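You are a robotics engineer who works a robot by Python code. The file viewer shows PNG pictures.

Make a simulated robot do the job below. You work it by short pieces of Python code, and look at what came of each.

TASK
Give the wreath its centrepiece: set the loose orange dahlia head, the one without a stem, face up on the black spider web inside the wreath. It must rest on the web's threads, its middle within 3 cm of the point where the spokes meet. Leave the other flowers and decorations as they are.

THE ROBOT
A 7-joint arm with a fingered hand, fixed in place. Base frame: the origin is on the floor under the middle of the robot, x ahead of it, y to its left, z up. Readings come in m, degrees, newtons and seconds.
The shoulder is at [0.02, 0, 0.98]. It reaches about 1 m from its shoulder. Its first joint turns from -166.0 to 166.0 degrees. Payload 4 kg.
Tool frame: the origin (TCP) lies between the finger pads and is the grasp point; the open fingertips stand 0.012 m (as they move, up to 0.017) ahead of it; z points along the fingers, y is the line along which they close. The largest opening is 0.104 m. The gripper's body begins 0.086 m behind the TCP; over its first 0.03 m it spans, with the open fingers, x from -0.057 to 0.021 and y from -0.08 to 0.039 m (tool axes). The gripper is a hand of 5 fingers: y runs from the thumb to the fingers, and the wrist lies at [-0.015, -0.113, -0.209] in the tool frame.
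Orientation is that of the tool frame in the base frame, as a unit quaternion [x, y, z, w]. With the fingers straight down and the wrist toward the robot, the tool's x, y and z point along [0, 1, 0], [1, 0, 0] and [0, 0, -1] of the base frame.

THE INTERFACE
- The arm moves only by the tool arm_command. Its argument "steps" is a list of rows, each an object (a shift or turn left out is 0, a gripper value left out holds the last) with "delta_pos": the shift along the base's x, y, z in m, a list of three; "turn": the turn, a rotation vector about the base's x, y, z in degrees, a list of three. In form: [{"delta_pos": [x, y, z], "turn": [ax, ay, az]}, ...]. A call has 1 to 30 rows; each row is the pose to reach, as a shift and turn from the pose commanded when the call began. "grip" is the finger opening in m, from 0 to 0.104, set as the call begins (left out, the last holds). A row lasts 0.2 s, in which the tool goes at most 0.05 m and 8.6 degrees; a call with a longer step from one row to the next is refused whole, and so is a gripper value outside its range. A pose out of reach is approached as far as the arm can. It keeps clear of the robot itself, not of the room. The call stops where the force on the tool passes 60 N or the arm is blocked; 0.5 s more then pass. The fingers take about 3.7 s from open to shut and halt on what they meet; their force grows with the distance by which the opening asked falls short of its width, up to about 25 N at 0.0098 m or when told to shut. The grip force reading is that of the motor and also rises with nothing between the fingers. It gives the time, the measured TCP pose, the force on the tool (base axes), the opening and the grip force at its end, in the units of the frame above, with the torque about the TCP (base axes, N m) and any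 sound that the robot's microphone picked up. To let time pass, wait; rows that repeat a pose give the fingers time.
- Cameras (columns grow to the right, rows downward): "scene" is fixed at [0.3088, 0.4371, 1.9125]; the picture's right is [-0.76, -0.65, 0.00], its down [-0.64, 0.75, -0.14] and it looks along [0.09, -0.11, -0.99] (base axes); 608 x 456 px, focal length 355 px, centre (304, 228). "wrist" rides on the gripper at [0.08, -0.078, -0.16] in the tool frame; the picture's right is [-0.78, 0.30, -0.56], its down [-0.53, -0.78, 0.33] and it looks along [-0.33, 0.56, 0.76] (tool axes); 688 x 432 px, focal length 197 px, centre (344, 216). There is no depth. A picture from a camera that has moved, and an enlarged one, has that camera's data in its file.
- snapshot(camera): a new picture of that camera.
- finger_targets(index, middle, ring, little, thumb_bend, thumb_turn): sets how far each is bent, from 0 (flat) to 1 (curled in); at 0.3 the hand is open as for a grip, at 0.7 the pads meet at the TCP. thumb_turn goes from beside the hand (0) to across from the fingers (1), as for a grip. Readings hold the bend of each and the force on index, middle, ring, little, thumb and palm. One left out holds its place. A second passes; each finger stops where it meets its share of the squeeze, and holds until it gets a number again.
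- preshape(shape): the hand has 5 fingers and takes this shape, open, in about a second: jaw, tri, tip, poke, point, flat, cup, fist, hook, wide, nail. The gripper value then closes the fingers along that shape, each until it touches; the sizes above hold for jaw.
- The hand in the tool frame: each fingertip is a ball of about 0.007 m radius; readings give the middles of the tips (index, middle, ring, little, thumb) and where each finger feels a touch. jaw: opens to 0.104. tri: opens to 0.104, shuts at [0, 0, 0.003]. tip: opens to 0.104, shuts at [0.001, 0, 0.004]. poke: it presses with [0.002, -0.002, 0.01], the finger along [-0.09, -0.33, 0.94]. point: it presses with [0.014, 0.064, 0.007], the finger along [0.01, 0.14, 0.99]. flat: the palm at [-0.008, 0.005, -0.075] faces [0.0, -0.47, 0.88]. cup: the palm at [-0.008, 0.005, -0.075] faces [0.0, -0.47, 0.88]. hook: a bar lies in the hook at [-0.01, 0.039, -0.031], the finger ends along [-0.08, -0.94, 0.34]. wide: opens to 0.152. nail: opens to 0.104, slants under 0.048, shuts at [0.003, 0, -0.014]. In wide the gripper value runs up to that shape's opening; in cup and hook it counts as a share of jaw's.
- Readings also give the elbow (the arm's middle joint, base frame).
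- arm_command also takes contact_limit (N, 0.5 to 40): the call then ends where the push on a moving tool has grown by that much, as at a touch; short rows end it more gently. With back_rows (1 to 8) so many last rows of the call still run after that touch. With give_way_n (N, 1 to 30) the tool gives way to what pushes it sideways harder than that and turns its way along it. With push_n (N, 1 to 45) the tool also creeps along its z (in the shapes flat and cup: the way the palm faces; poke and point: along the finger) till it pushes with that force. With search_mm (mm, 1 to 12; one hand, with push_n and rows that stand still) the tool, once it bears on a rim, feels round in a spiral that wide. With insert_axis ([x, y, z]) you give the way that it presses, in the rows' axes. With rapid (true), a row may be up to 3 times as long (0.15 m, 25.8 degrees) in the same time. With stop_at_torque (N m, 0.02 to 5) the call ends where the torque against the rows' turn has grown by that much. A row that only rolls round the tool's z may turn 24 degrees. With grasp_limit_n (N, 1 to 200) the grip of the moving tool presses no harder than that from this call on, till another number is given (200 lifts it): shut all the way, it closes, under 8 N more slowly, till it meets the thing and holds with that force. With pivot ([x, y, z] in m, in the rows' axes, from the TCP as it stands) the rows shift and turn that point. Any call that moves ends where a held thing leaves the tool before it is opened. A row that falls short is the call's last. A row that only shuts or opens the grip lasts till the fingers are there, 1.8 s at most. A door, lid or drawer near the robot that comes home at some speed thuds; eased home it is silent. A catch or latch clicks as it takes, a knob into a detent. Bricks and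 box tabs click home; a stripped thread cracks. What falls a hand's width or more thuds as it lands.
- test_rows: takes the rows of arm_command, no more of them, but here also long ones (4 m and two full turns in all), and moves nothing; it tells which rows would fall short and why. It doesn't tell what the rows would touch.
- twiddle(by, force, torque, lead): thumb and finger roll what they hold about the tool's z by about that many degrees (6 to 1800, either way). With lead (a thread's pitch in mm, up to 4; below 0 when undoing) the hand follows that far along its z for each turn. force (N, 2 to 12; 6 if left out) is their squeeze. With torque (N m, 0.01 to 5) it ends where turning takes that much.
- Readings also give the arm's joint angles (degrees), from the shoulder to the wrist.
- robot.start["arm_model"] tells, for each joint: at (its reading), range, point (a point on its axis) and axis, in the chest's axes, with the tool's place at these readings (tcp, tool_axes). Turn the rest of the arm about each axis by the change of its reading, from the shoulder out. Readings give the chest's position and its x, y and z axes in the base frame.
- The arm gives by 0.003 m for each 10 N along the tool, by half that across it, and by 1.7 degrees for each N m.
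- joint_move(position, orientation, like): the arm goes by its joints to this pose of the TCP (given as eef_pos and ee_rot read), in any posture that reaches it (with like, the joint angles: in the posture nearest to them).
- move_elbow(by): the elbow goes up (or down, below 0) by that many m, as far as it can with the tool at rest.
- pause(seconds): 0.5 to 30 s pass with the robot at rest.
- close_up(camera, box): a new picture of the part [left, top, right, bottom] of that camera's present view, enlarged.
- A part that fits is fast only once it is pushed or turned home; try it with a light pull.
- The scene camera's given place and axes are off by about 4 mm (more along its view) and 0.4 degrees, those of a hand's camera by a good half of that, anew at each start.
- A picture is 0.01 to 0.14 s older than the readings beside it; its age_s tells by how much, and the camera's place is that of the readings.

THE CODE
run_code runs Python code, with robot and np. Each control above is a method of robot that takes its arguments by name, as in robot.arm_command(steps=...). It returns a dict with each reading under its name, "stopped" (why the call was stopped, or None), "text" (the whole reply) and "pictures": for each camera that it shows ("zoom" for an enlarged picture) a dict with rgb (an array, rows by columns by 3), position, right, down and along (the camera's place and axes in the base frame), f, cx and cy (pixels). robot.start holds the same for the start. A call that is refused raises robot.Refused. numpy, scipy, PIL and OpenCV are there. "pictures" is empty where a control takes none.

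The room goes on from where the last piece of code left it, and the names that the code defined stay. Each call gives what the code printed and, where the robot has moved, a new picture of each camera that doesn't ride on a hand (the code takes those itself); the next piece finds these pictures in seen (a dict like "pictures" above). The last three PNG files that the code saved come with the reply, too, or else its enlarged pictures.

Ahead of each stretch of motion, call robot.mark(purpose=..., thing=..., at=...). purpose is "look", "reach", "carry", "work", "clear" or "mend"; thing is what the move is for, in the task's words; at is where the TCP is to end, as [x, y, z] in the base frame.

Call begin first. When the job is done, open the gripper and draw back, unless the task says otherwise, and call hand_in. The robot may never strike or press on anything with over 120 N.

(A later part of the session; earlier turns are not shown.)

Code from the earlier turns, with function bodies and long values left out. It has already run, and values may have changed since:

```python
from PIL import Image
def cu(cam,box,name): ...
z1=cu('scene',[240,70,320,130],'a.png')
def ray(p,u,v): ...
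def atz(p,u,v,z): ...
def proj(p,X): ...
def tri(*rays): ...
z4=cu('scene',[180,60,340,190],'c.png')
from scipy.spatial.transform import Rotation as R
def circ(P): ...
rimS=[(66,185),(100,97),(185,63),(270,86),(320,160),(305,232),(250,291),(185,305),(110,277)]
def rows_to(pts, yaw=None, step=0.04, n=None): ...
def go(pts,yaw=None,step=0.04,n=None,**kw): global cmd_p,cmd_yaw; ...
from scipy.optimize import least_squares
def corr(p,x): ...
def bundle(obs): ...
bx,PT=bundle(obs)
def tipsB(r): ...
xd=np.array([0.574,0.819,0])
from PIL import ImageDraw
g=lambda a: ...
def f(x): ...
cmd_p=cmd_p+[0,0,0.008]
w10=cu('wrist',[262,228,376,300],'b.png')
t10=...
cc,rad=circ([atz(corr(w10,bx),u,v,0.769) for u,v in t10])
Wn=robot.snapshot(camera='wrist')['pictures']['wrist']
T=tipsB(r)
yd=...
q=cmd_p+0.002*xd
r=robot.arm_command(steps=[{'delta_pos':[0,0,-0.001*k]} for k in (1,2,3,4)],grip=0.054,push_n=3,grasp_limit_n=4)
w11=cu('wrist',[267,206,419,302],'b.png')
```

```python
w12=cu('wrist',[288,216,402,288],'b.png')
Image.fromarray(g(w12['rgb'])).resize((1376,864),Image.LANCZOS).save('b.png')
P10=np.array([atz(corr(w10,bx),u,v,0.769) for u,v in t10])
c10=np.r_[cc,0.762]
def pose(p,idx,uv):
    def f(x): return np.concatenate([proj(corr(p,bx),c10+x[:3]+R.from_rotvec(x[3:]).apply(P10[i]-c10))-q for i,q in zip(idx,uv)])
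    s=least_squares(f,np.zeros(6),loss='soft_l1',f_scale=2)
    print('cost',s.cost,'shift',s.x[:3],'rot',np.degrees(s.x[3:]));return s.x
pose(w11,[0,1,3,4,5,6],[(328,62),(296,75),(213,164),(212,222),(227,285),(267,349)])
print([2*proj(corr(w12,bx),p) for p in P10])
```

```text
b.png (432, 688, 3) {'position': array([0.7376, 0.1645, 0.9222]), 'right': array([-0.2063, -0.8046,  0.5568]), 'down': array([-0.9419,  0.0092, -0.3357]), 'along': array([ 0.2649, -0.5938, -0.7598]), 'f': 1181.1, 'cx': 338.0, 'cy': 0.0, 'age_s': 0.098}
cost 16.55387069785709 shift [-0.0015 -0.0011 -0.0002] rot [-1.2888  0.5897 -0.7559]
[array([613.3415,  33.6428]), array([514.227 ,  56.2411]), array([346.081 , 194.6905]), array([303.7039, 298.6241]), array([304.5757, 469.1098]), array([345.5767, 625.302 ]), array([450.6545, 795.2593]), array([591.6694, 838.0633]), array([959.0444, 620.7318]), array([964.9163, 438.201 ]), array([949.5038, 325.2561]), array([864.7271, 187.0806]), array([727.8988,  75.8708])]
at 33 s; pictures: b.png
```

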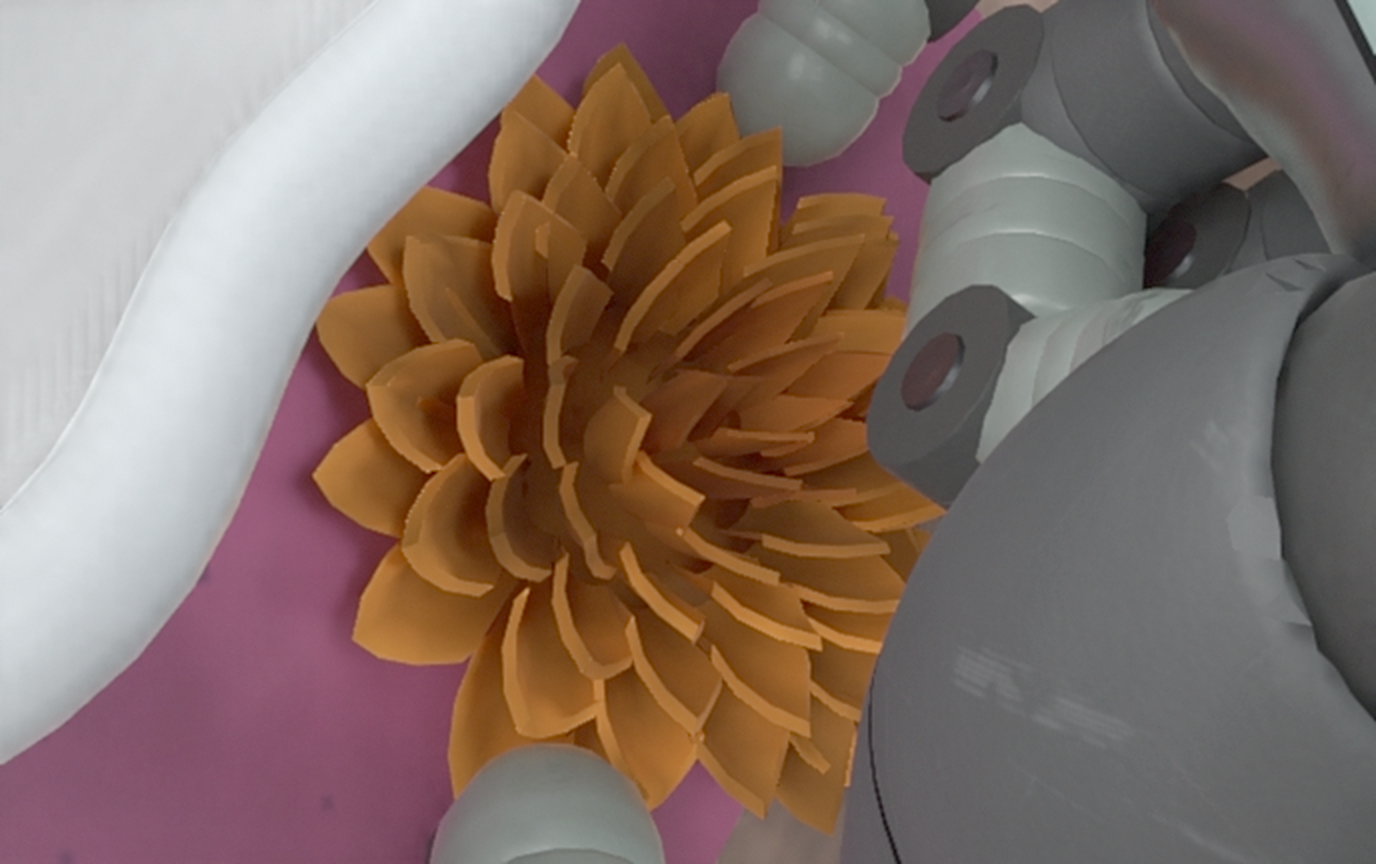

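```python
tilt=[float(a) for a in -1.8*xd]
r=robot.arm_command(steps=[{'delta_pos':[0,0,-0.0005*k],'turn':[a*k/2 for a in tilt]} for k in (1,2,2)],push_n=4)
print(r['text']);print(tipsB(r))
w12=cu('wrist',[280,216,406,296],'b.png')
Image.fromarray(g(w12['rgb'])).resize((1376,864),Image.LANCZOS).save('b.png')
```

```text
t: 33.5
eef_pos: [0.7552, 0.0554, 0.7606]
ee_rot: [0.887, 0.462, 0.008, 0.011]
force: [-1.5, -0.5, 3.2]
ft_torque: [0.06, 0.11, 0.03]
opening: 0.0552
grasp_force: 2.8
shape: nail
bend: [0.54, 0.97, 0.99, 1.0, 0.38, 1.0]
finger forces: [2.1, 0.0, 0.1, 0.1, 5.4, 0.0]
fingertips: [[-0.0005, 0.034, -0.0077], [-0.0087, -0.0048, -0.0527], [-0.0254, -0.0057, -0.0615], [-0.0368, -0.0078, -0.0672], [-0.0008, -0.0347, -0.0105]]
touch: [[-0.0004, 0.0294, -0.0054], -, -, -, [-0.0028, -0.0301, -0.0033]]
joint angles: [6.6, 62.4, 31.8, 65.8, -78.6, 49.8, 89.6]
elbow: [0.3552, -0.0385, 1.1575]
joints allow a turn about the tool's z of: [60.0, -130.0]
chest position: [-0.0008, 0.0009, 0.9801]
chest axes: [[1.0, 0.0, 0.0001], [0.0, 1.0, 0.0], [-0.0001, 0.0, 1.0]]
[[0.7826 0.0356 0.7692]
 [0.745  0.0517 0.8131]
 [0.7345 0.0386 0.8218]
 [0.7261 0.0305 0.8274]
 [0.7261 0.0748 0.7702]]
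b.png (432, 688, 3) {'position': array([0.7332, 0.168 , 0.9199]), 'right': array([-0.2169, -0.7988,  0.5612]), 'down': array([-0.9344,  0.0034, -0.3562]), 'along': array([ 0.2826, -0.6017, -0.7471]), 'f': 1063.0, 'cx': 349.4, 'cy': 0.0, 'age_s': 0.098}
at 34 s; pictures: scene, b.png
```

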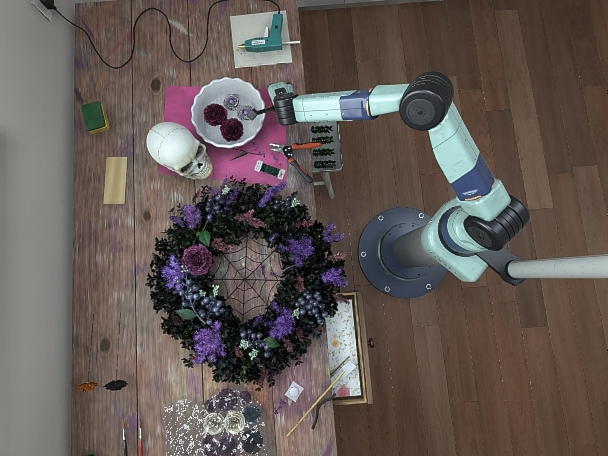

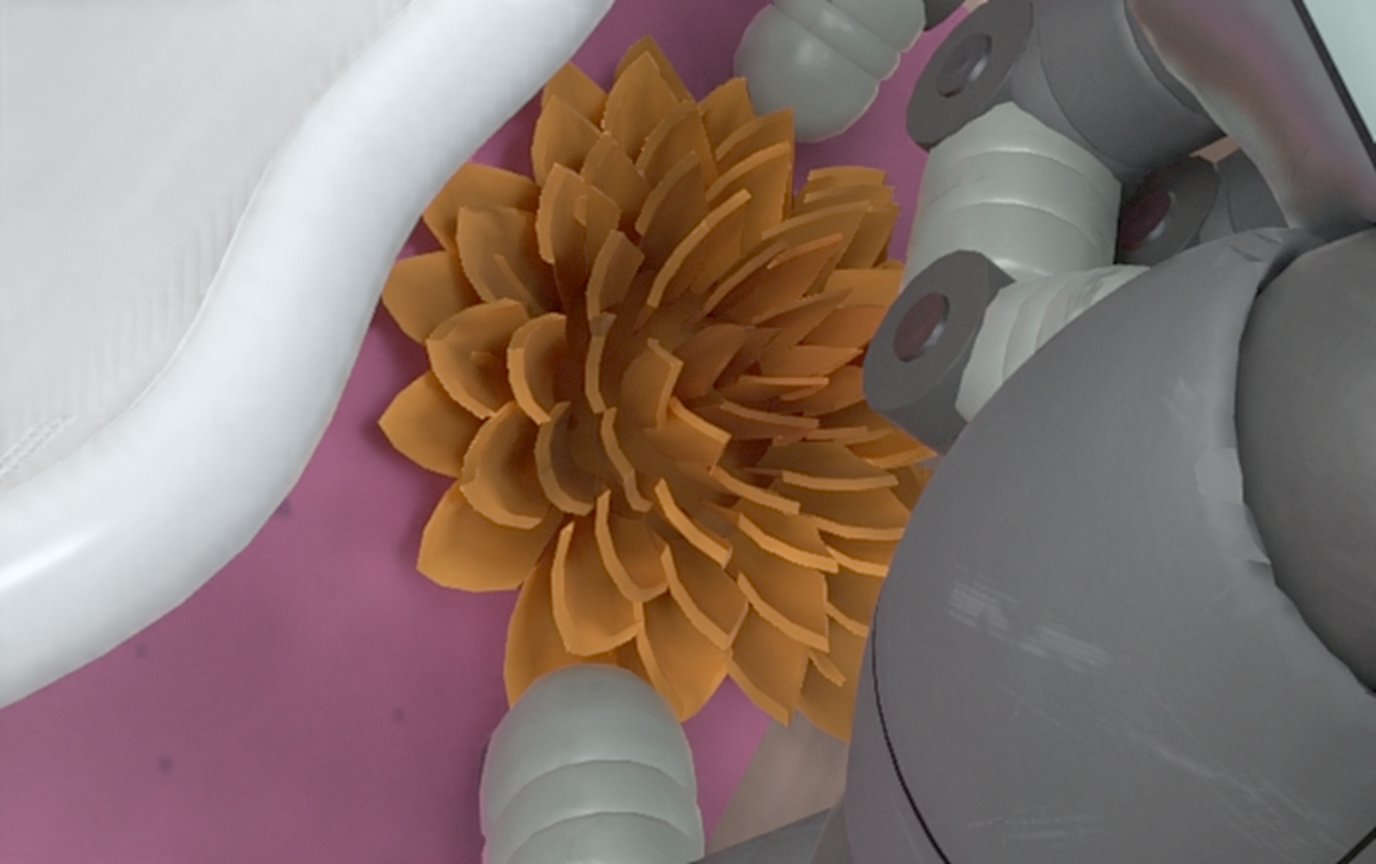

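```python
robot.mark(purpose='carry',thing='loose orange dahlia head',at=[0.7552,0.0554,0.773])
r=robot.arm_command(steps=[{'delta_pos':[0,0,z]} for z in (0,0.0005,0.002,0.005,0.009,0.012)],grip=0.0,grasp_limit_n=3)
print(r['text']);print(tipsB(r))
w13=cu('wrist',[280,216,406,296],'b.png')
Image.fromarray(g(w13['rgb'])).resize((1376,864),Image.LANCZOS).save('b.png')
```

```text
t: 35.4
eef_pos: [0.7551, 0.0556, 0.7706]
ee_rot: [0.887, 0.462, 0.008, 0.012]
force: [0.0, 0.6, 0.2]
ft_torque: [0.03, -0.03, -0.02]
opening: 0.0451
grasp_force: 0.1
shape: nail
bend: [0.61, 0.94, 0.95, 0.97, 0.4, 1.0]
finger forces: [0.0, 0.0, 0.0, 0.0, 0.1, 0.0]
fingertips: [[0.0011, 0.0302, -0.014], [-0.0093, -0.0039, -0.0481], [-0.0244, -0.0073, -0.0562], [-0.037, -0.0078, -0.0625], [0.0006, -0.0312, -0.0144]]
joint angles: [6.7, 61.5, 32.0, 66.0, -77.9, 50.3, 89.0]
elbow: [0.3527, -0.0375, 1.1592]
joints allow a turn about the tool's z of: [60.0, -130.0]
chest position: [-0.0007, 0.0009, 0.9801]
chest axes: [[1.0, 0.0, 0.0], [0.0, 1.0, 0.0], [0.0, 0.0, 1.0]]
stopped in row 6: the held thing left the tool; the commanded pose is now the measured one
[[0.7801 0.0394 0.7855]
 [0.7454 0.0509 0.8185]
 [0.7337 0.0406 0.8265]
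 [0.7259 0.0306 0.8327]
 [0.7295 0.0742 0.7841]]
b.png (432, 688, 3) {'position': array([0.7328, 0.1676, 0.9297]), 'right': array([-0.2181, -0.7975,  0.5625]), 'down': array([-0.9337,  0.003 , -0.3579]), 'along': array([ 0.2838, -0.6033, -0.7453]), 'f': 1063.0, 'cx': 349.4, 'cy': 0.0, 'age_s': 0.076}
at 36 s; pictures: scene, b.png
```

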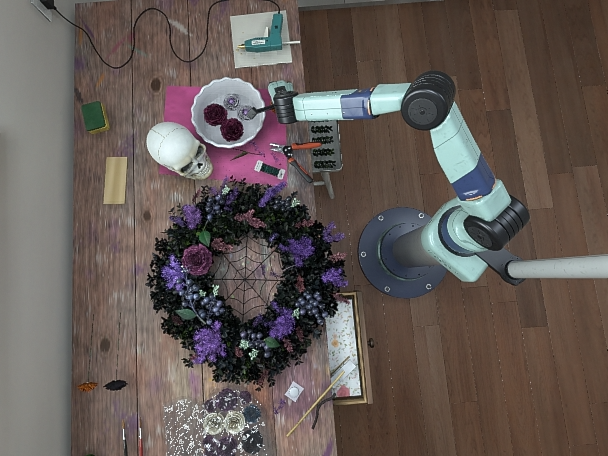

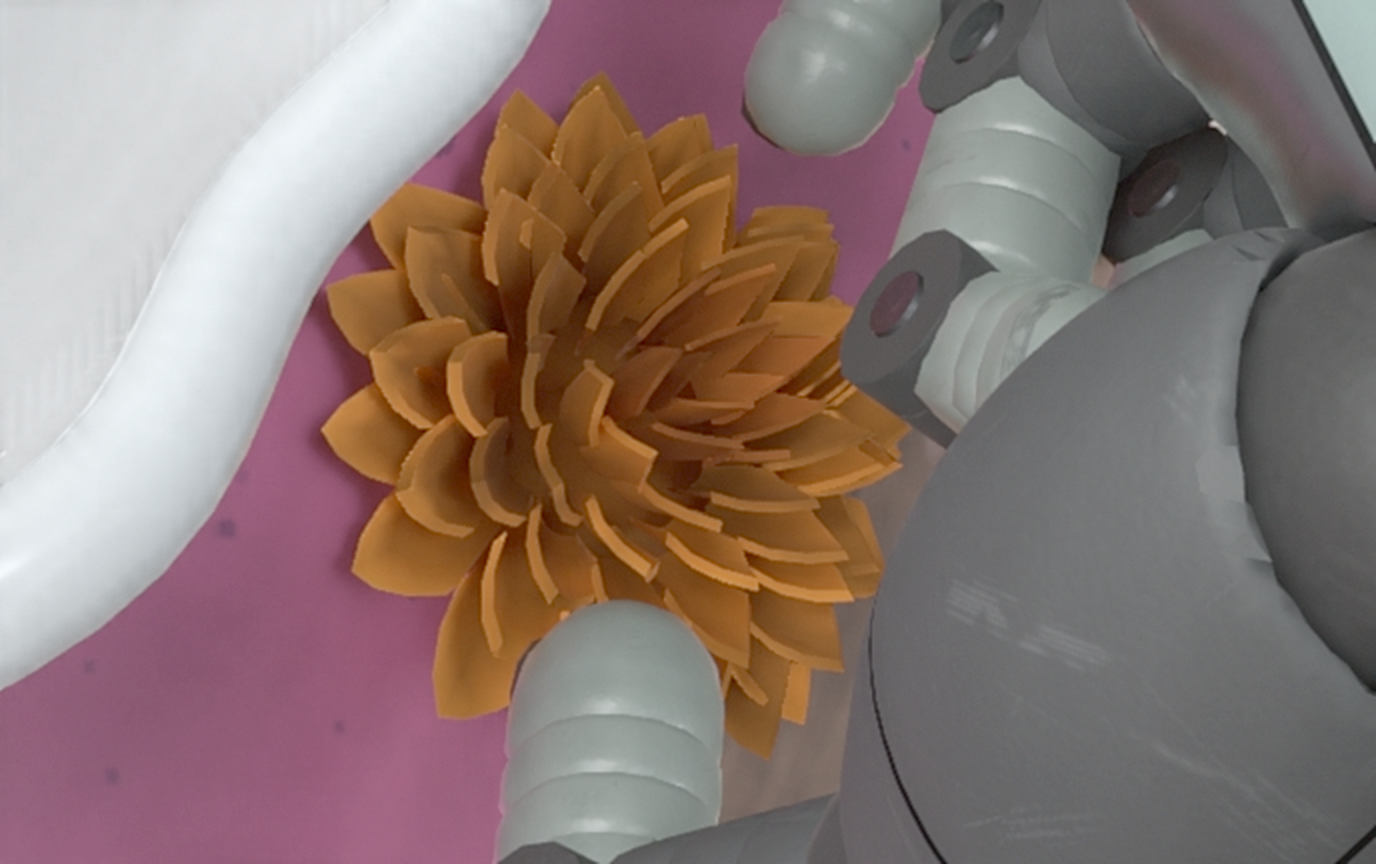

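```python
t13=np.array([(600,71),(518,88),(370,220),(326,289),(320,431),(352,570),(437,716),(770,759),(880,596),(902,464),(910,428),(826,208),(704,114)])/2
for z in (0.768,0.769,0.770): print(circ([atz(corr(w13,bx),u,v,z) for u,v in t13]))
x=pose(w13,[0,1,2,3,4,5,6],t13[:7])
cc2,_=circ([atz(corr(w13,bx),u,v,0.769) for u,v in t13])
# offset between the camera estimate and the felt centre in the last pinch
t12=np.array([(648,36),(568,62),(422,218),(381,292),(378,422),(417,565),(510,708),(786,726),(883,170),(744,77)])/2
print(circ([atz(corr(w12,bx),u,v,0.769) for u,v in t12]), 'felt', (np.array([0.7826,0.0356])+[0.7261,0.0748])/2+0.0005*yd[:2])
try:
    import mujoco; print('mujoco available')
except Exception as e: print(e)
```

```text
(array([0.7541, 0.0541]), np.float64(0.03213739293299484))
(array([0.754 , 0.0548]), np.float64(0.03193770492290387))
(array([0.7539, 0.0555]), np.float64(0.03173801691281897))
cost 18.721485476380018 shift [-0.0006 -0.0011 -0.0027] rot [-0.3123 -1.8354 -1.6924]
(array([0.7544, 0.0553]), np.float64(0.03141750022980253)) felt [0.7548 0.0549]
mujoco available
at 36 s; pictures: none, as the robot has not moved
```

```python
def toy(mu=0.6,mut=0.6,imp=1,hr=0.006,rb=0.012,m=0.005,tc=0.01):
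    prof=[(rb,0),(0.030,hr),(0.027,0.0105),(0.023,0.015),(0.017,0.0195),(0.007,0.0245)]
    V=' '.join('%f %f %f'%(a*np.cos(t),a*np.sin(t),h) for a,h in prof for t in np.linspace(0.1,2*np.pi+0.1,20,endpoint=False))
    def fing(n,x,rad,sl): return f'<body name="{n}" pos="{x} 0 0" gravcomp="1"><joint name="{n}y" type="slide" axis="0 1 0" damping="20" armature="0.2"/><joint name="{n}z" type="slide" axis="0 0 1" damping="20" armature="0.2"/><geom type="capsule" size="{rad}" fromto="0 0 0 0 {0.02*np.sin(sl)} {0.02*np.cos(sl)}" friction="{mu}" priority="2" contype="2" conaffinity="0"/></body>'
    act=''.join(f'<position joint="{n}y" kp="2500" forcerange="-{f} {f}"/><position joint="{n}z" kp="2500"/>' for n,f in (('t',6),('i',2),('m',2)))
    xml=f'''<mujoco><option timestep="0.001" cone="elliptic" impratio="{imp}" integrator="implicitfast"/><default><geom solref="{tc} 1"/></default><asset><mesh name="f" vertex="{V}"/></asset><worldbody><geom type="plane" size="1 1 1" friction="{mut}" priority="1"/>
    <body name="f"><freejoint/><geom type="mesh" mesh="f" mass="{m}" conaffinity="3"/></body>{fing('t',0,0.008,-0.25)}{fing('i',0.009,0.0066,0.5)}{fing('m',-0.009,0.0066,0.5)}</worldbody><actuator>{act}</actuator></mujoco>'''
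    M=mujoco.MjModel.from_xml_string(xml);return M,mujoco.MjData(M)
def run(M,D,keys,x0=0.001):
    k=lambda a:np.array([a[0],a[1],a[2],a[3],a[2],a[3]])/1000
    cur=k(keys[0][1]);D.qpos[7:]=cur;D.ctrl[:]=cur;D.qpos[0]=x0;out=[]
    for T,a in keys[1:]:
        n=int(T*1000);nx=k(a)
        for i in range(n): D.ctrl[:]=cur+(nx-cur)*(i+1)/n; mujoco.mj_step(M,D)
        cur=nx; ax=D.xmat[1].reshape(3,3)[:,2]
        out.append('(%d,%d,%d|%d°)'%(*(D.qpos[:3]*1000).round(),np.degrees(np.arctan2(-ax[1],ax[2]))))
    return ' '.join(out)
for mu,imp in ((0.3,10),(0.5,10),(1,1),(1,10)):
    print('pinch',mu,imp,run(*toy(mu,imp=imp),[(0,(-40,9.5,40,9)),(1,(-35,9.5,30,9)),(1.2,(-23,39,18,39)),(.5,(-23,39,18,39))]))
    for r0 in (30,32,34):
      for gap in (36,32,28):
        h=gap/2
        print('  scoop',r0,gap,run(*toy(mu,imp=imp),[(0,(-r0,30,76-r0,29)),(1,(-r0,9.5,76-r0,8.5)),(1,(-r0,9.5,76-r0,8.5)),(2,(38-r0-h,9.5,38-r0+h,8.5)),(1,(38-r0-h,109.5,38-r0+h,108.5)),(5,(38-r0-h,109.5,38-r0+h,108.5))]))
```

```text
pinch 0.3 10 (1,-2,-1|0°) (1,-1,0|0°) (1,-1,0|0°)
  scoop 30 36 (1,5,4|18°) (1,7,0|0°) (1,12,-3|0°) (1,13,0|0°) (1,13,0|0°)
  scoop 30 32 (1,5,4|18°) (1,7,0|0°) (1,12,-3|0°) (1,14,0|0°) (1,14,0|0°)
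  scoop 30 28 (1,5,4|18°) (1,7,0|0°) (1,13,-4|0°) (1,15,0|0°) (1,15,0|0°)
  scoop 32 36 (1,3,3|17°) (1,5,0|0°) (1,10,-3|0°) (1,11,0|0°) (1,11,0|0°)
  scoop 32 32 (1,3,3|17°) (1,5,0|0°) (1,10,-3|0°) (1,12,0|0°) (1,12,0|0°)
  scoop 32 28 (1,3,3|17°) (1,5,0|0°) (1,11,-4|-1°) (1,12,0|0°) (1,12,0|0°)
  scoop 34 36 (1,2,1|7°) (1,2,0|1°) (1,7,-3|0°) (1,8,0|0°) (1,8,0|0°)
  scoop 34 32 (1,2,1|7°) (1,2,0|1°) (1,8,-4|0°) (1,9,0|0°) (1,9,0|0°)
  scoop 34 28 (1,2,1|7°) (1,2,0|1°) (1,8,-4|0°) (1,10,0|0°) (1,10,0|0°)
pinch 0.5 10 (1,-2,-1|0°) (1,-1,0|0°) (1,-1,0|0°)
  scoop 30 36 (1,5,4|18°) (1,6,1|4°) (1,23,20|52°) (1,23,116|63°) (1,23,117|65°)
  scoop 30 32 (1,5,4|18°) (1,6,1|4°) (0,24,23|59°) (0,24,122|63°) (0,23,122|65°)
  scoop 30 28 (1,5,4|18°) (1,6,1|4°) (0,23,25|68°) (0,23,128|76°) (0,23,129|76°)
  scoop 32 36 (1,3,4|18°) (1,4,1|5°) (1,21,20|52°) (1,21,116|62°) (1,21,117|63°)
  scoop 32 32 (1,3,4|18°) (1,4,1|5°) (1,22,23|59°) (1,22,122|63°) (1,21,122|65°)
  scoop 32 28 (1,3,4|18°) (1,4,1|5°) (1,21,25|68°) (1,21,128|76°) (1,21,129|76°)
  scoop 34 36 (1,2,3|13°) (1,2,1|4°) (0,23,23|61°) (-1,18,116|66°) (-1,18,117|68°)
  scoop 34 32 (1,2,3|13°) (1,2,1|4°) (0,21,23|61°) (0,20,122|62°) (0,20,122|64°)
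  scoop 34 28 (1,2,3|13°) (1,2,1|4°) (3,19,26|69°) (4,19,126|70°) (4,19,128|70°)
pinch 1 1 (1,-2,-1|0°) (0,-1,0|0°) (0,-1,0|0°)
  scoop 30 36 (1,5,3|18°) (1,7,0|0°) (1,13,-4|-1°) (1,12,0|0°) (1,12,0|0°)
  scoop 30 32 (1,5,3|18°) (1,7,0|0°) (1,15,-4|-1°) (1,14,0|0°) (1,14,0|0°)
  scoop 30 28 (1,5,3|18°) (1,7,0|0°) (1,16,-4|-1°) (1,16,0|0°) (1,16,0|0°)
  scoop 32 36 (1,3,3|18°) (1,5,0|0°) (1,11,-4|-1°) (1,10,0|0°) (1,10,0|0°)
  scoop 32 32 (1,3,3|18°) (1,5,0|0°) (1,13,-4|-1°) (1,12,0|0°) (1,12,0|0°)
  scoop 32 28 (1,3,3|18°) (1,5,0|0°) (1,14,-4|-1°) (1,14,0|0°) (1,14,0|0°)
  scoop 34 36 (1,2,2|11°) (1,3,0|0°) (1,9,-4|-1°) (1,8,0|0°) (1,8,0|0°)
  scoop 34 32 (1,2,2|11°) (1,3,0|0°) (1,11,-4|-1°) (1,10,0|0°) (1,10,0|0°)
  scoop 34 28 (1,2,2|11°) (1,3,0|0°) (1,12,-4|-1°) (1,12,0|0°) (1,12,0|0°)
pinch 1 10 (1,-2,0|0°) (1,6,2|4°) (1,6,1|-1°)
  scoop 30 36 (1,4,3|18°) (1,5,3|18°) (0,21,16|47°) (0,22,116|74°) (0,22,117|73°)
  scoop 30 32 (1,4,3|18°) (1,5,3|18°) (1,24,23|60°) (1,23,122|68°) (1,23,123|68°)
  scoop 30 28 (1,4,3|18°) (1,5,3|18°) (1,23,24|63°) (1,24,125|67°) (1,24,127|67°)
  scoop 32 36 (1,3,3|18°) (1,3,3|17°) (1,18,15|46°) (1,20,117|74°) (1,20,117|73°)
  scoop 32 32 (1,3,3|18°) (1,3,3|17°) (1,22,23|62°) (0,22,122|62°) (0,22,122|64°)
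  scoop 32 28 (1,3,3|18°) (1,3,3|17°) (0,21,24|65°) (0,21,125|67°) (0,22,127|67°)
  scoop 34 36 (1,2,3|13°) (1,2,3|13°) (1,12,5|26°) (2,17,110|62°) (2,18,115|71°)
  scoop 34 32 (1,2,3|13°) (1,2,3|13°) (2,14,6|28°) (1,17,115|67°) (1,18,123|76°)
  scoop 34 28 (1,2,3|13°) (1,2,3|13°) (2,16,6|30°) (4,18,119|67°) (5,20,127|67°)
at 36 s; pictures: none, as the robot has not moved
```

```python
models=[dict(mu=0.3,imp=10),dict(mu=0.5,imp=10),dict(mu=0.5,mut=1,imp=10),dict(mu=1,imp=1,mut=1),dict(mu=1,imp=10),dict(mu=1,imp=10,mut=1,rb=0.016,hr=0.005),dict(mu=0.7,imp=3,mut=0.4)]
for r0,rf in ((26,40),(28,38),(28,40),(28,42),(30,38),(30,40),(32,38)):
    print('r0,rf',r0,rf)
    for mm in models:
        c=(rf-r0)/2;h=16.5
        print('   ',run(*toy(**mm),[(0,(-r0,30,rf,29)),(1.4,(-r0,9.5,rf,8.5)),(.8,(-r0,9.5,rf,8.5)),(1.7,(c-h,9.5,c+h,8.5)),(1,(c-h,109.5,c+h,108.5)),(2,(c-h,109.5,c+h,108.5))]))
```

```text
r0,rf 26 40
    (1,9,3|17°) (1,10,3|13°) (0,23,22|58°) (0,22,120|63°) (0,22,121|64°)
    (1,12,3|16°) (1,11,3|16°) (0,23,22|58°) (0,22,120|64°) (0,22,121|64°)
    (1,3,1|15°) (1,8,3|17°) (0,23,22|57°) (0,22,120|64°) (0,22,121|64°)
    (1,9,3|18°) (1,10,3|14°) (0,23,22|57°) (0,21,122|73°) (0,21,123|77°)
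    (1,5,3|20°) (1,9,4|18°) (1,23,22|57°) (1,22,121|70°) (1,22,122|71°)
    (1,2,1|14°) (2,8,4|17°) (2,16,8|30°) (3,20,115|70°) (4,21,118|72°)
    (1,9,3|16°) (1,10,3|13°) (0,23,22|58°) (0,23,120|63°) (0,22,121|64°)
r0,rf 28 38
    (1,7,3|17°) (1,8,3|13°) (0,21,22|58°) (0,20,120|63°) (0,20,121|64°)
    (1,7,4|18°) (1,8,3|13°) (0,21,22|58°) (0,20,120|63°) (0,20,121|64°)
    (1,3,2|16°) (1,7,3|17°) (0,21,22|57°) (0,20,120|63°) (0,20,121|63°)
    (1,7,3|18°) (1,8,3|13°) (0,21,22|57°) (0,19,122|73°) (0,19,123|77°)
    (1,4,3|17°) (1,7,4|18°) (1,21,22|58°) (1,20,121|71°) (1,20,122|71°)
    (2,2,2|15°) (1,6,4|18°) (2,15,8|30°) (3,18,115|68°) (3,19,118|71°)
    (1,7,4|18°) (1,8,3|13°) (0,21,22|58°) (0,21,120|63°) (0,20,121|65°)
r0,rf 28 40
    (1,6,0|3°) (0,8,2|10°) (0,22,22|58°) (0,21,120|63°) (0,21,121|65°)
    (1,7,4|18°) (1,8,2|10°) (0,22,22|58°) (0,21,120|64°) (0,21,121|64°)
    (1,3,2|16°) (1,7,3|17°) (0,22,22|57°) (0,22,120|62°) (0,21,121|63°)
    (1,7,3|18°) (1,8,2|10°) (0,22,22|57°) (0,20,122|74°) (0,20,123|77°)
    (1,4,3|17°) (1,7,4|18°) (1,22,22|58°) (1,20,122|75°) (1,20,122|75°)
    (2,2,2|15°) (1,6,4|18°) (2,15,8|29°) (0,19,115|67°) (1,20,118|71°)
    (1,7,4|18°) (1,8,2|10°) (0,22,22|58°) (0,22,120|63°) (0,21,121|64°)
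r0,rf 28 42
    (1,8,1|7°) (1,8,1|7°) (0,23,22|58°) (0,22,120|63°) (0,22,121|64°)
    (1,8,0|1°) (0,8,0|0°) (0,11,-3|0°) (0,14,0|0°) (0,14,0|0°)
    (1,3,2|16°) (1,7,3|17°) (0,23,22|57°) (0,23,120|62°) (0,22,121|63°)
    (1,7,3|18°) (1,8,1|7°) (0,23,22|57°) (0,22,121|73°) (0,21,123|77°)
    (1,4,3|17°) (1,7,4|18°) (1,23,22|58°) (1,22,121|72°) (1,22,122|72°)
    (2,2,2|15°) (1,6,4|18°) (2,16,8|29°) (4,20,115|72°) (4,21,118|72°)
    (1,8,-1|0°) (1,8,0|0°) (0,12,-4|0°) (0,15,0|0°) (0,15,0|0°)
r0,rf 30 38
    (1,5,3|17°) (1,6,2|10°) (0,20,22|58°) (0,19,120|63°) (0,19,121|64°)
    (1,5,4|18°) (1,6,3|13°) (0,20,22|58°) (0,19,120|63°) (0,19,121|64°)
    (1,4,3|17°) (1,5,3|17°) (0,20,22|57°) (0,19,120|63°) (0,19,121|63°)
    (1,5,3|18°) (1,6,2|10°) (0,20,22|57°) (0,19,121|73°) (0,18,123|77°)
    (1,4,3|18°) (1,5,3|18°) (0,19,21|56°) (0,18,122|77°) (0,18,123|77°)
    (1,1,3|16°) (1,5,5|18°) (1,14,9|31°) (3,17,115|70°) (4,18,118|72°)
    (1,5,4|18°) (1,6,2|10°) (0,20,22|58°) (0,20,120|63°) (0,19,121|64°)
r0,rf 30 40
    (1,5,3|17°) (1,6,1|6°) (0,21,22|58°) (0,20,120|63°) (0,20,121|64°)
    (1,5,4|18°) (1,6,3|13°) (0,21,22|58°) (0,20,120|63°) (0,20,121|64°)
    (1,4,3|17°) (1,5,3|17°) (0,21,22|57°) (0,20,120|63°) (0,20,121|64°)
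    (1,5,3|18°) (1,6,1|7°) (0,21,22|57°) (0,19,122|73°) (0,19,123|77°)
    (1,4,3|18°) (1,5,3|18°) (1,19,19|53°) (0,20,121|70°) (0,20,122|70°)
    (1,1,3|16°) (1,5,5|18°) (1,14,8|30°) (3,19,116|67°) (3,19,120|71°)
    (1,5,0|2°) (0,6,0|3°) (0,21,22|58°) (0,20,120|63°) (0,20,121|65°)
r0,rf 32 38
    (1,3,3|17°) (1,4,1|6°) (0,19,22|58°) (0,18,120|64°) (0,18,121|64°)
    (1,3,3|18°) (1,4,3|14°) (0,19,22|58°) (0,18,120|63°) (0,18,121|64°)
    (1,2,3|17°) (1,3,3|17°) (1,19,22|57°) (1,18,120|63°) (1,18,121|63°)
    (1,3,3|18°) (1,4,1|7°) (0,19,22|57°) (0,17,122|73°) (0,17,123|77°)
    (1,3,3|18°) (1,3,3|18°) (0,18,21|56°) (0,17,122|78°) (0,17,123|77°)
    (1,3,5|20°) (1,4,5|18°) (1,12,8|29°) (2,16,115|71°) (2,17,118|71°)
    (1,3,4|18°) (1,4,1|7°) (0,19,22|58°) (0,18,120|63°) (0,18,121|65°)
at 36 s; pictures: none, as the robot has not moved
```

```python
Rd=lambda yaw:R.from_euler('z',yaw,degrees=True)*R.from_quat([0.70711,0.70711,0,0])
robot.mark(purpose='mend',thing='loose orange dahlia head',at=[0.758,0.0524,0.796])
cmd_p=np.array(r['eef_pos']); rv=np.degrees((Rd(-35)*R.from_quat(r['ee_rot']).inv()).as_rotvec())
dp=np.array([0.7578,0.0522,0.812])-cmd_p
r=robot.arm_command(steps=[{'delta_pos':[float(dp[0]*k*k),float(dp[1]*k*k),float(dp[2]*k)],'turn':[float(a*k) for a in rv]} for k in (0.3,0.7,1)],grip=0.053)
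cmd_p=cmd_p+dp
r=robot.preshape(shape='tri')
r=go([(0.7578,0.0522,0.796)],n=11,grip=0.053,grasp_limit_n=4)
print(tipsB(r))
w14=cu('wrist',[266,216,406,304],'b.png')
```

```text
t: 41.5
eef_pos: [0.7566, 0.0511, 0.7965]
ee_rot: [0.888, 0.461, 0.001, 0.002]
force: [0.4, -0.4, 0.3]
ft_torque: [0.0, -0.02, 0.06]
opening: 0.053
grasp_force: 0.0
shape: tri
bend: [0.49, 0.49, 0.95, 0.96, 0.5, 1.0]
finger forces: [0.0, 0.1, 0.0, 0.1, 0.0, 0.0]
fingertips: [[0.009, 0.0341, 0.0042], [-0.0098, 0.0338, 0.0039], [-0.0251, -0.0075, -0.055], [-0.036, -0.0073, -0.0626], [0.0, -0.0347, 0.0028]]
joint angles: [7.6, 60.1, 33.3, 64.0, -73.6, 52.3, 83.4]
elbow: [0.3472, -0.0444, 1.168]
joints allow a turn about the tool's z of: [60.0, -120.0]
chest position: [-0.0007, 0.0009, 0.9801]
chest axes: [[1.0, 0.0, 0.0], [0.0, 1.0, 0.0], [0.0, 0.0, 1.0]]
[[0.7897 0.0388 0.7925]
 [0.7786 0.0236 0.7928]
 [0.7358 0.035  0.8515]
 [0.7297 0.026  0.8591]
 [0.7282 0.0711 0.7935]]
b.png (432, 688, 3) {'position': array([0.7411, 0.1616, 0.9571]), 'right': array([-0.2045, -0.8045,  0.5576]), 'down': array([-0.9424,  0.0079, -0.3344]), 'along': array([ 0.2646, -0.5939, -0.7597]), 'f': 966.4, 'cx': 383.3, 'cy': 0.0, 'age_s': 0.101}
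at 41 s; pictures: scene, b.png
```

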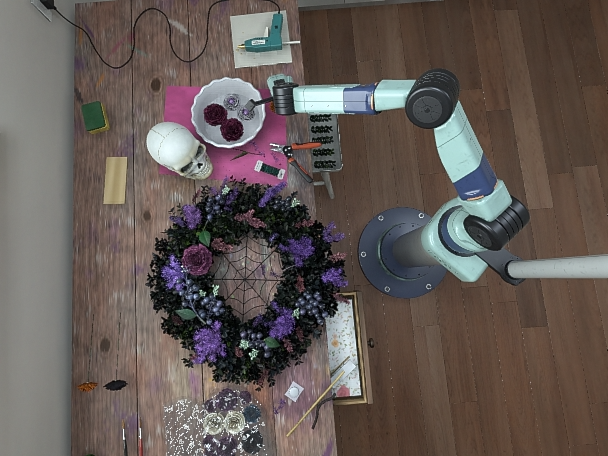

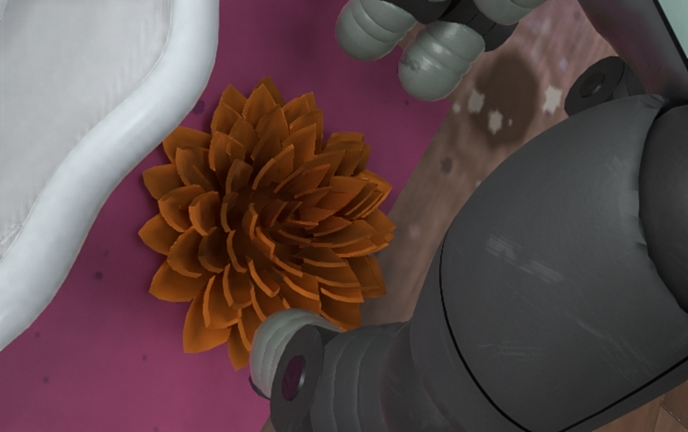

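```python
robot.mark(purpose='reach',thing='loose orange dahlia head',at=[0.7586,0.0518,0.775])
r=go([(0.7586,0.0518,0.79),(0.7586,0.0518,0.775)],n=7)
print(tipsB(r))
w15=cu('wrist',[266,206,416,300],'b.png')
Image.fromarray(g(w15['rgb'])).resize((1376,864),Image.LANCZOS).save('b.png')
```

```text
t: 43.2
eef_pos: [0.7586, 0.0517, 0.776]
ee_rot: [0.888, 0.461, 0.001, 0.002]
force: [-0.1, -0.6, 0.4]
ft_torque: [0.0, 0.03, -0.01]
opening: 0.0535
grasp_force: 0.0
shape: tri
bend: [0.49, 0.49, 0.95, 0.96, 0.5, 1.0]
finger forces: [0.2, 0.0, 0.1, 0.0, 0.4, 0.0]
fingertips: [[0.009, 0.0341, 0.0042], [-0.0098, 0.0338, 0.0039], [-0.0251, -0.0075, -0.055], [-0.036, -0.0073, -0.0626], [0.0, -0.0347, 0.0027]]
touch: [-, -, -, -, [-0.0002, -0.0274, 0.0063]]
joint angles: [7.5, 61.9, 33.1, 64.0, -75.5, 51.4, 85.3]
elbow: [0.3512, -0.041, 1.1564]
joints allow a turn about the tool's z of: [60.0, -120.0]
chest position: [-0.0007, 0.0009, 0.9801]
chest axes: [[1.0, 0.0, 0.0], [0.0, 1.0, 0.0], [0.0, 0.0, 1.0]]
[[0.7917 0.0394 0.772 ]
 [0.7806 0.0242 0.7723]
 [0.7378 0.0356 0.831 ]
 [0.7317 0.0266 0.8386]
 [0.7302 0.0717 0.7731]]
b.png (432, 688, 3) {'position': array([0.7394, 0.1609, 0.9356]), 'right': array([-0.2048, -0.8034,  0.559 ]), 'down': array([-0.9426,  0.0081, -0.3337]), 'along': array([ 0.2635, -0.5953, -0.759 ]), 'f': 902.9, 'cx': 357.8, 'cy': 46.3, 'age_s': 0.092}
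at 43 s; pictures: scene, b.png
```

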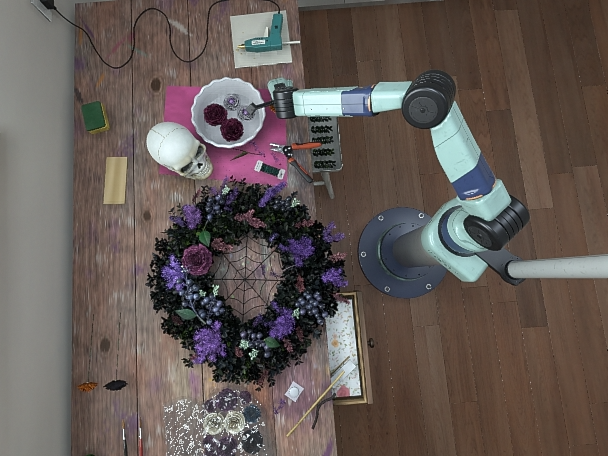

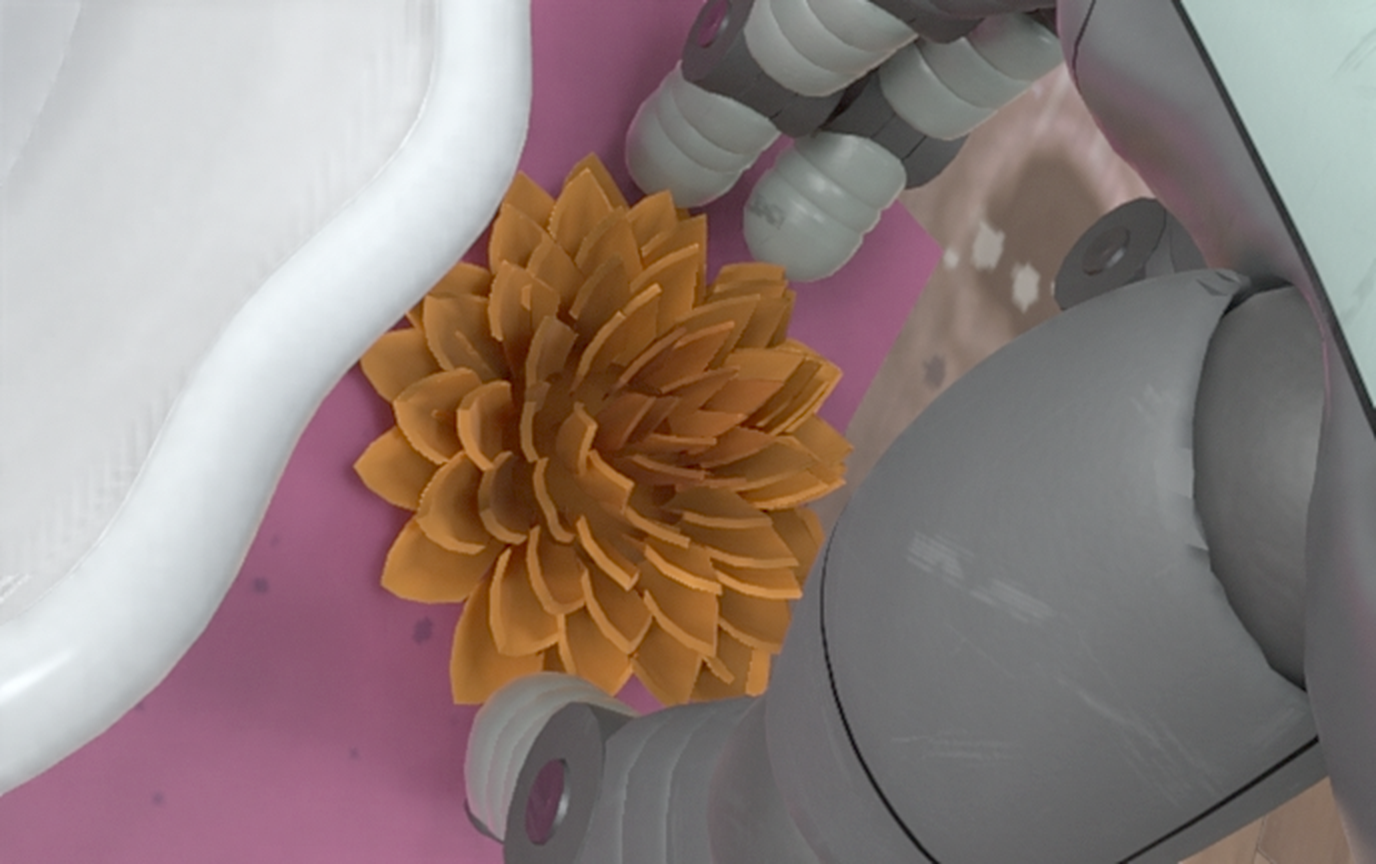

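```python
t15=np.array([(594,152),(522,171),(406,316),(359,359),(353,466),(381,585),(455,702),(845,484),(852,446),(842,371),(783,266),(668,190)])/2
x=pose(w15,[0,1,2,3,4,5,6,9,9,10,11,12][:7]+[9,10,11,12],list(t15[:7])+[t15[8],t15[9],t15[10],t15[11]])
print(circ([atz(corr(w15,bx),u,v,0.769) for u,v in t15]))
z9=cu('scene',[74,376,102,397],'a.png')
Image.fromarray(g(z9['rgb'])).resize((1216,912),Image.LANCZOS).save('a.png')
```

```text
cost 73.59058503535763 shift [ 0.0026 -0.0058 -0.0049] rot [-3.0287 -1.208  -0.2429]
(array([0.7569, 0.0518]), np.float64(0.03166494487451156))
a.png (456, 608, 3) {'position': array([0.3088, 0.4371, 1.9125]), 'right': array([-0.7606, -0.6492,  0.    ]), 'down': array([-0.6429,  0.7533, -0.139 ]), 'along': array([ 0.0902, -0.1057, -0.9903]), 'f': 5686.9, 'cx': 3760.0, 'cy': -2308.0, 'age_s': 0.076}
at 43 s; pictures: a.png
```

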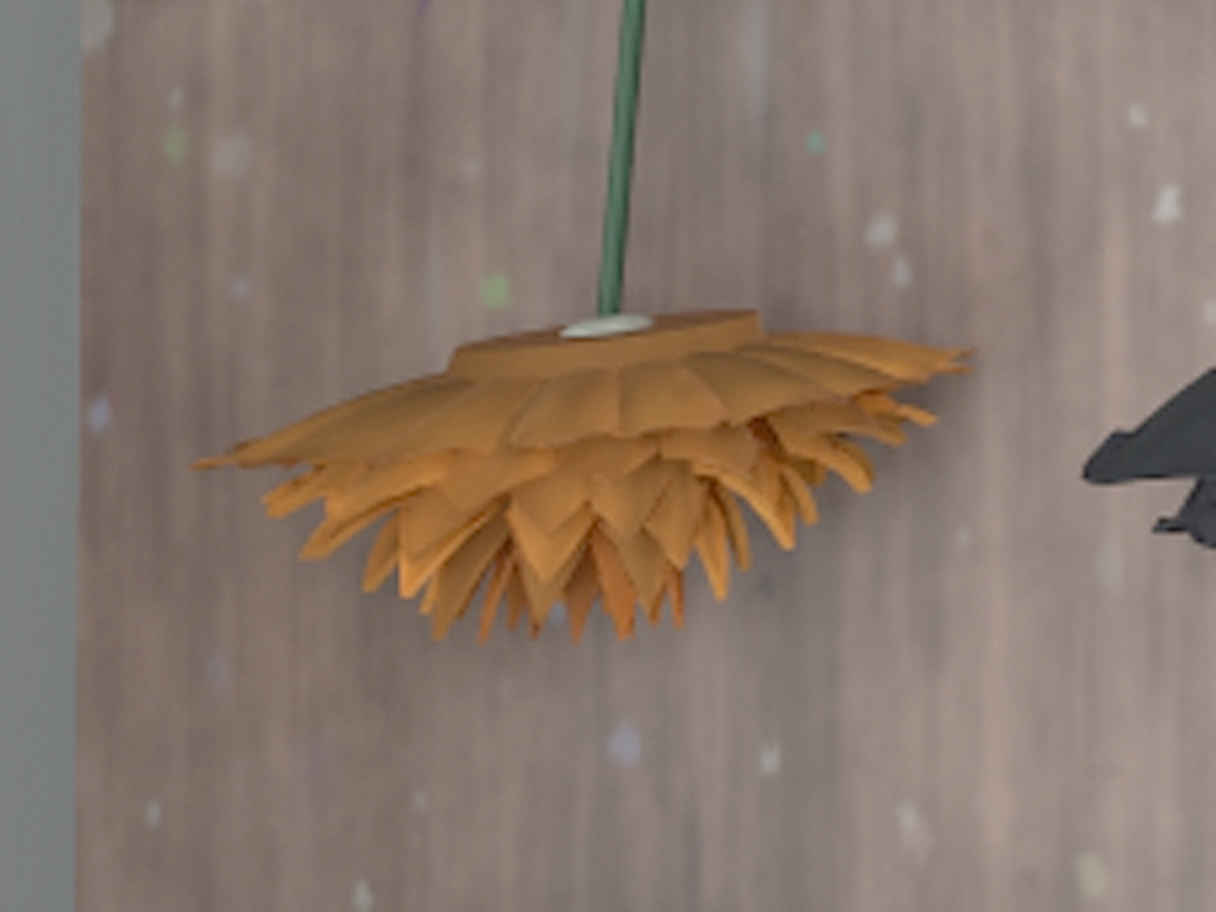

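```python
import time,os
print(os.cpu_count())
def toy2(p,two=False):
    R7=0.0285;ts=np.tan(np.radians(p['sl']))
    rr=R7+(0.007-p['hr'])*ts
    prof=[(min(p['rb'],rr),0),(rr,p['hr']),(R7-(p['h2']-0.007)*ts,p['h2']),(p['rt'],0.0245)]
    V=' '.join('%f %f %f'%(a*np.cos(t),a*np.sin(t),h) for a,h in prof for t in np.linspace(p['ph'],2*np.pi+p['ph'],16,endpoint=False))
    def fing(n,x,rad,sl): return f'<body name="{n}" pos="{x} 0 0" gravcomp="1"><joint name="{n}y" type="slide" axis="0 1 0" damping="20" armature="0.2"/><joint name="{n}z" type="slide" axis="0 0 1" damping="5" armature="0.05"/><geom type="capsule" size="{rad}" fromto="0 0 0 0 {0.02*np.sin(sl)} {0.02*np.cos(sl)}" friction="{p["mu"]} 0.004" condim="4" priority="2" contype="2" conaffinity="0"/></body>'
    act=''.join(f'<position joint="{n}y" kp="{k}"/><position joint="{n}z" kp="{p["kz"]}"/>' for n,k in (('t',4000),('i',2000),('m',2000)))
    xml=f'''<mujoco><option timestep="0.002" cone="elliptic" impratio="{p['imp']}" noslip_iterations="{p['ns']}" integrator="implicitfast"/><default><geom solref="{p['tc']} 1" solimp="{p['d']} {(1+p['d'])/2} 0.001"/></default><asset><mesh name="f" vertex="{V}"/></asset><worldbody><geom type="plane" size="1 1 1" friction="{p['mut']}" priority="1"/>
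    <body name="f"><freejoint/><geom type="mesh" mesh="f" mass="{p['m']}" conaffinity="3"/></body>{fing('t',0,0.008,-0.25)}{fing('i',0 if two else 0.009,0.0066,0.5)}{fing('m',-0.2 if two else -0.009,0.0066,0.5)}</worldbody><actuator>{act}</actuator></mujoco>'''
    M=mujoco.MjModel.from_xml_string(xml);return M,mujoco.MjData(M)
def lift(p,F,ht,hf,ts,zs,two=False,v=0.011):
    M,D=toy2(p,two);c=np.array([-.038,ht,.036,hf,.036,hf]);D.qpos[7:]=c;D.ctrl[:]=c
    lim=np.array([F,F if two else F/2,F/2]);sg=np.array([1,-1,-1])
    for t in np.arange(-0.7,ts[-1],0.02):
        z=np.interp(t,ts,zs);D.ctrl[1::2]=c[1::2]+z
        D.ctrl[0::2]+=sg*v*0.02*(D.actuator_force[0::2]*sg<lim)
        mujoco.mj_step(M,D,10)
    ax=D.xmat[1].reshape(3,3)[:,2]
    return np.array([D.qpos[2]*1000,np.degrees(np.arctan2(-ax[1],ax[2])),(D.qpos[9]-D.qpos[7])*1000])
def desc(p):
    M,D=toy2(p);c=np.array([-.0305,.031,.0385,.030,.0385,.030]);D.qpos[7:]=c;D.ctrl[:]=c
    for t in np.arange(0,1.6,0.02):
        D.ctrl[1::2]=c[1::2]-min(t/1.4,1)*0.02;mujoco.mj_step(M,D,10)
    ax=D.xmat[1].reshape(3,3)[:,2]
    return np.array([D.qpos[1]*1000,np.degrees(np.arctan2(-ax[1],ax[2]))])
rng=np.random.default_rng(0);U=rng.uniform
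def samp(): return dict(sl=U(18,34),hr=U(0.0005,0.0055),rb=U(0.012,0.03),h2=U(0.010,0.018),rt=U(0.004,0.014),ph=U(0,.4),mu=U(.35,1.6),mut=U(.3,1.3),imp=int(rng.choice([1,3,10,30,100])),ns=int(rng.choice([0,0,3])),tc=U(.005,.02),d=float(rng.choice([.9,.95,.98])),m=float(np.exp(U(np.log(.002),np.log(.02)))),kz=float(np.exp(U(np.log(400),np.log(5000)))))
t0=time.time();res=[]
while time.time()-t0<40:
    p=samp();o=lift(p,5,.0088,.009,[0,.2,.4,.6,.8,1,1.2,1.4],[0,.002,.005,.009,.015,.022,.028,.028])
    res.append((p,o))
O=np.array([o for p,o in res]);print(len(O),'held',(O[:,0]>18).mean(),'tilt',((O[:,1]>18)&(O[:,0]<18)).mean())
for p,o in res:
    if o[1]>18 and o[0]<18: print(o.round(),desc(p).round(),{k:round(v,4) for k,v in p.items()})
```

```text
2
1694 held 0.6080283353010626 tilt 0.006493506493506494
[12. 41. 29.] [1. 2.] {'sl': 25.6798, 'hr': 0.0017, 'rb': 0.0264, 'h2': 0.0174, 'rt': 0.0067, 'ph': 0.2156, 'mu': 0.9034, 'mut': 1.231, 'imp': 30, 'ns': 0, 'tc': 0.016, 'd': 0.9, 'm': 0.0021, 'kz': 2460.2507}
[ 8. 39. 28.] [0. 2.] {'sl': 27.3427, 'hr': 0.0032, 'rb': 0.0272, 'h2': 0.0138, 'rt': 0.0103, 'ph': 0.1192, 'mu': 1.121, 'mut': 1.1207, 'imp': 30, 'ns': 0, 'tc': 0.0151, 'd': 0.9, 'm': 0.0026, 'kz': 2874.2284}
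[10. 43. 30.] [1. 3.] {'sl': 23.177, 'hr': 0.0047, 'rb': 0.028, 'h2': 0.0159, 'rt': 0.0118, 'ph': 0.0378, 'mu': 1.1123, 'mut': 0.8903, 'imp': 30, 'ns': 0, 'tc': 0.0199, 'd': 0.9, 'm': 0.0043, 'kz': 2851.2376}
[10. 25. 28.] [1. 2.] {'sl': 31.5743, 'hr': 0.0044, 'rb': 0.0267, 'h2': 0.0171, 'rt': 0.0054, 'ph': 0.3046, 'mu': 1.4234, 'mut': 0.7365, 'imp': 10, 'ns': 0, 'tc': 0.0171, 'd': 0.95, 'm': 0.0021, 'kz': 1104.2715}
[10. 25. 28.] [1. 1.] {'sl': 31.1323, 'hr': 0.0013, 'rb': 0.015, 'h2': 0.0171, 'rt': 0.0139, 'ph': 0.0767, 'mu': 1.5765, 'mut': 1.2418, 'imp': 10, 'ns': 0, 'tc': 0.0161, 'd': 0.9, 'm': 0.0029, 'kz': 1466.0217}
[ 7. 23. 57.] [ 2. 14.] {'sl': 22.9655, 'hr': 0.0044, 'rb': 0.0187, 'h2': 0.0127, 'rt': 0.0129, 'ph': 0.2514, 'mu': 0.9326, 'mut': 1.061, 'imp': 10, 'ns': 0, 'tc': 0.0075, 'd': 0.95, 'm': 0.0035, 'kz': 656.8576}
[10. 26. 29.] [2. 1.] {'sl': 19.0414, 'hr': 0.0007, 'rb': 0.0215, 'h2': 0.0158, 'rt': 0.007, 'ph': 0.1675, 'mu': 1.4401, 'mut': 0.7312, 'imp': 10, 'ns': 0, 'tc': 0.0164, 'd': 0.9, 'm': 0.0044, 'kz': 3154.7166}
[ 8. 22. 28.] [1. 5.] {'sl': 30.7393, 'hr': 0.0046, 'rb': 0.0231, 'h2': 0.0176, 'rt': 0.0104, 'ph': 0.356, 'mu': 1.1271, 'mut': 1.2534, 'imp': 10, 'ns': 0, 'tc': 0.0198, 'd': 0.9, 'm': 0.0028, 'kz': 3299.6256}
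[ 9. 32. 28.] [3. 0.] {'sl': 19.3917, 'hr': 0.0012, 'rb': 0.0256, 'h2': 0.0153, 'rt': 0.0137, 'ph': 0.2409, 'mu': 0.4368, 'mut': 1.0618, 'imp': 30, 'ns': 3, 'tc': 0.0181, 'd': 0.9, 'm': 0.0025, 'kz': 1530.4862}
[ 7. 28. 28.] [2. 6.] {'sl': 23.6776, 'hr': 0.0054, 'rb': 0.0176, 'h2': 0.0176, 'rt': 0.0139, 'ph': 0.2559, 'mu': 0.6689, 'mut': 1.1844, 'imp': 10, 'ns': 0, 'tc': 0.0192, 'd': 0.9, 'm': 0.0034, 'kz': 2589.2361}
[17. 69. 28.] [ 0. 15.] {'sl': 22.4272, 'hr': 0.0034, 'rb': 0.0214, 'h2': 0.0134, 'rt': 0.0063, 'ph': 0.1126, 'mu': 1.0858, 'mut': 0.8315, 'imp': 3, 'ns': 3, 'tc': 0.0198, 'd': 0.9, 'm': 0.0035, 'kz': 1214.3744}
at 43 s; pictures: none, as the robot has not moved
```

```python
Wc=robot.snapshot(camera='wrist')['pictures']['wrist']
Image.fromarray(g(Wc['rgb'])).resize((1376,864),Image.LANCZOS).save('a.png')
w16=cu('wrist',[280,170,500,308],'b.png')
Image.fromarray(g(w16['rgb'])).resize((1376,864),Image.LANCZOS).save('b.png')
E=[atz(corr(z1,bx),484,0,0.7615),atz(corr(z1,bx),521,456,0.7615),atz(corr(z4,bx),489,400,0.7615)]
e=(E[2]-E[0])[:2];e/=np.linalg.norm(e);nin=np.array([e[1],-e[0]]);print(E,e,nin,np.degrees(np.arctan2(nin[1],nin[0])))
fc=np.array([0.7569,0.0518]);print('dist to edge',(fc-E[1][:2])@nin)
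print('bowl',circ([atz(corr(z4,bx),u,v,0.822) for u,v in rimS]))
print('pliers',[atz(corr(z4,bx),u,v,0.772) for u,v in ((337,295),(415,295),(522,286))])
for yaw in (20,41,-110,-139):
    print(yaw,robot.test_rows(steps=[{'delta_pos':[-0.065,0,0],'turn':[0,0,yaw+35]}])['text'])
```

```text
b.png (432, 688, 3) {'position': array([0.7394, 0.1609, 0.9356]), 'right': array([-0.2048, -0.8034,  0.559 ]), 'down': array([-0.9426,  0.0081, -0.3337]), 'along': array([ 0.2635, -0.5953, -0.759 ]), 'f': 615.6, 'cx': 200.1, 'cy': 144.1, 'age_s': 0.092}
[array([ 0.7763, -0.1044,  0.7615]), array([0.6217, 0.0521, 0.7615]), array([0.5113, 0.1609, 0.7615])] [-0.7067  0.7075] [0.7075 0.7067] 44.969606155277376
dist to edge 0.0954551431018814
bowl (array([0.8453, 0.1933]), np.float64(0.11869799782522673))
pliers [array([0.6869, 0.1781, 0.772 ]), array([0.63 , 0.13 , 0.772]), array([0.5578, 0.0571, 0.772 ])]
20 every row is in reach
fingertips at the last pose, as now bent (base frame): [[0.722, 0.071, 0.771], [0.728, 0.054, 0.771], [0.695, 0.025, 0.83], [0.698, 0.015, 0.837], [0.66, 0.039, 0.772]]
41 every row is in reach
fingertips at the last pose, as now bent (base frame): [[0.713, 0.08, 0.771], [0.725, 0.067, 0.771], [0.704, 0.028, 0.83], [0.711, 0.019, 0.837], [0.667, 0.028, 0.772]]
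-110 every row is in reach
fingertips at the last pose, as now bent (base frame): [[0.69, 0.016, 0.771], [0.673, 0.023, 0.771], [0.672, 0.067, 0.83], [0.662, 0.071, 0.837], [0.705, 0.084, 0.772]]
-139 would fall short: row 1 (row 1: joint 6 at its end (1 is at the shoulder); short by 0.004 m and 7.0 degrees; no clear posture reaches the last pose from here; it does with the tool turned by [20.0, -23.0, 0.0] degrees about the base axes)
fingertips at the last pose, as now bent (base frame): [[0.674, 0.022, 0.771], [0.662, 0.036, 0.771], [0.682, 0.075, 0.83], [0.676, 0.084, 0.837], [0.72, 0.074, 0.772]]
at 43 s; pictures: scene, a.png, b.png
```

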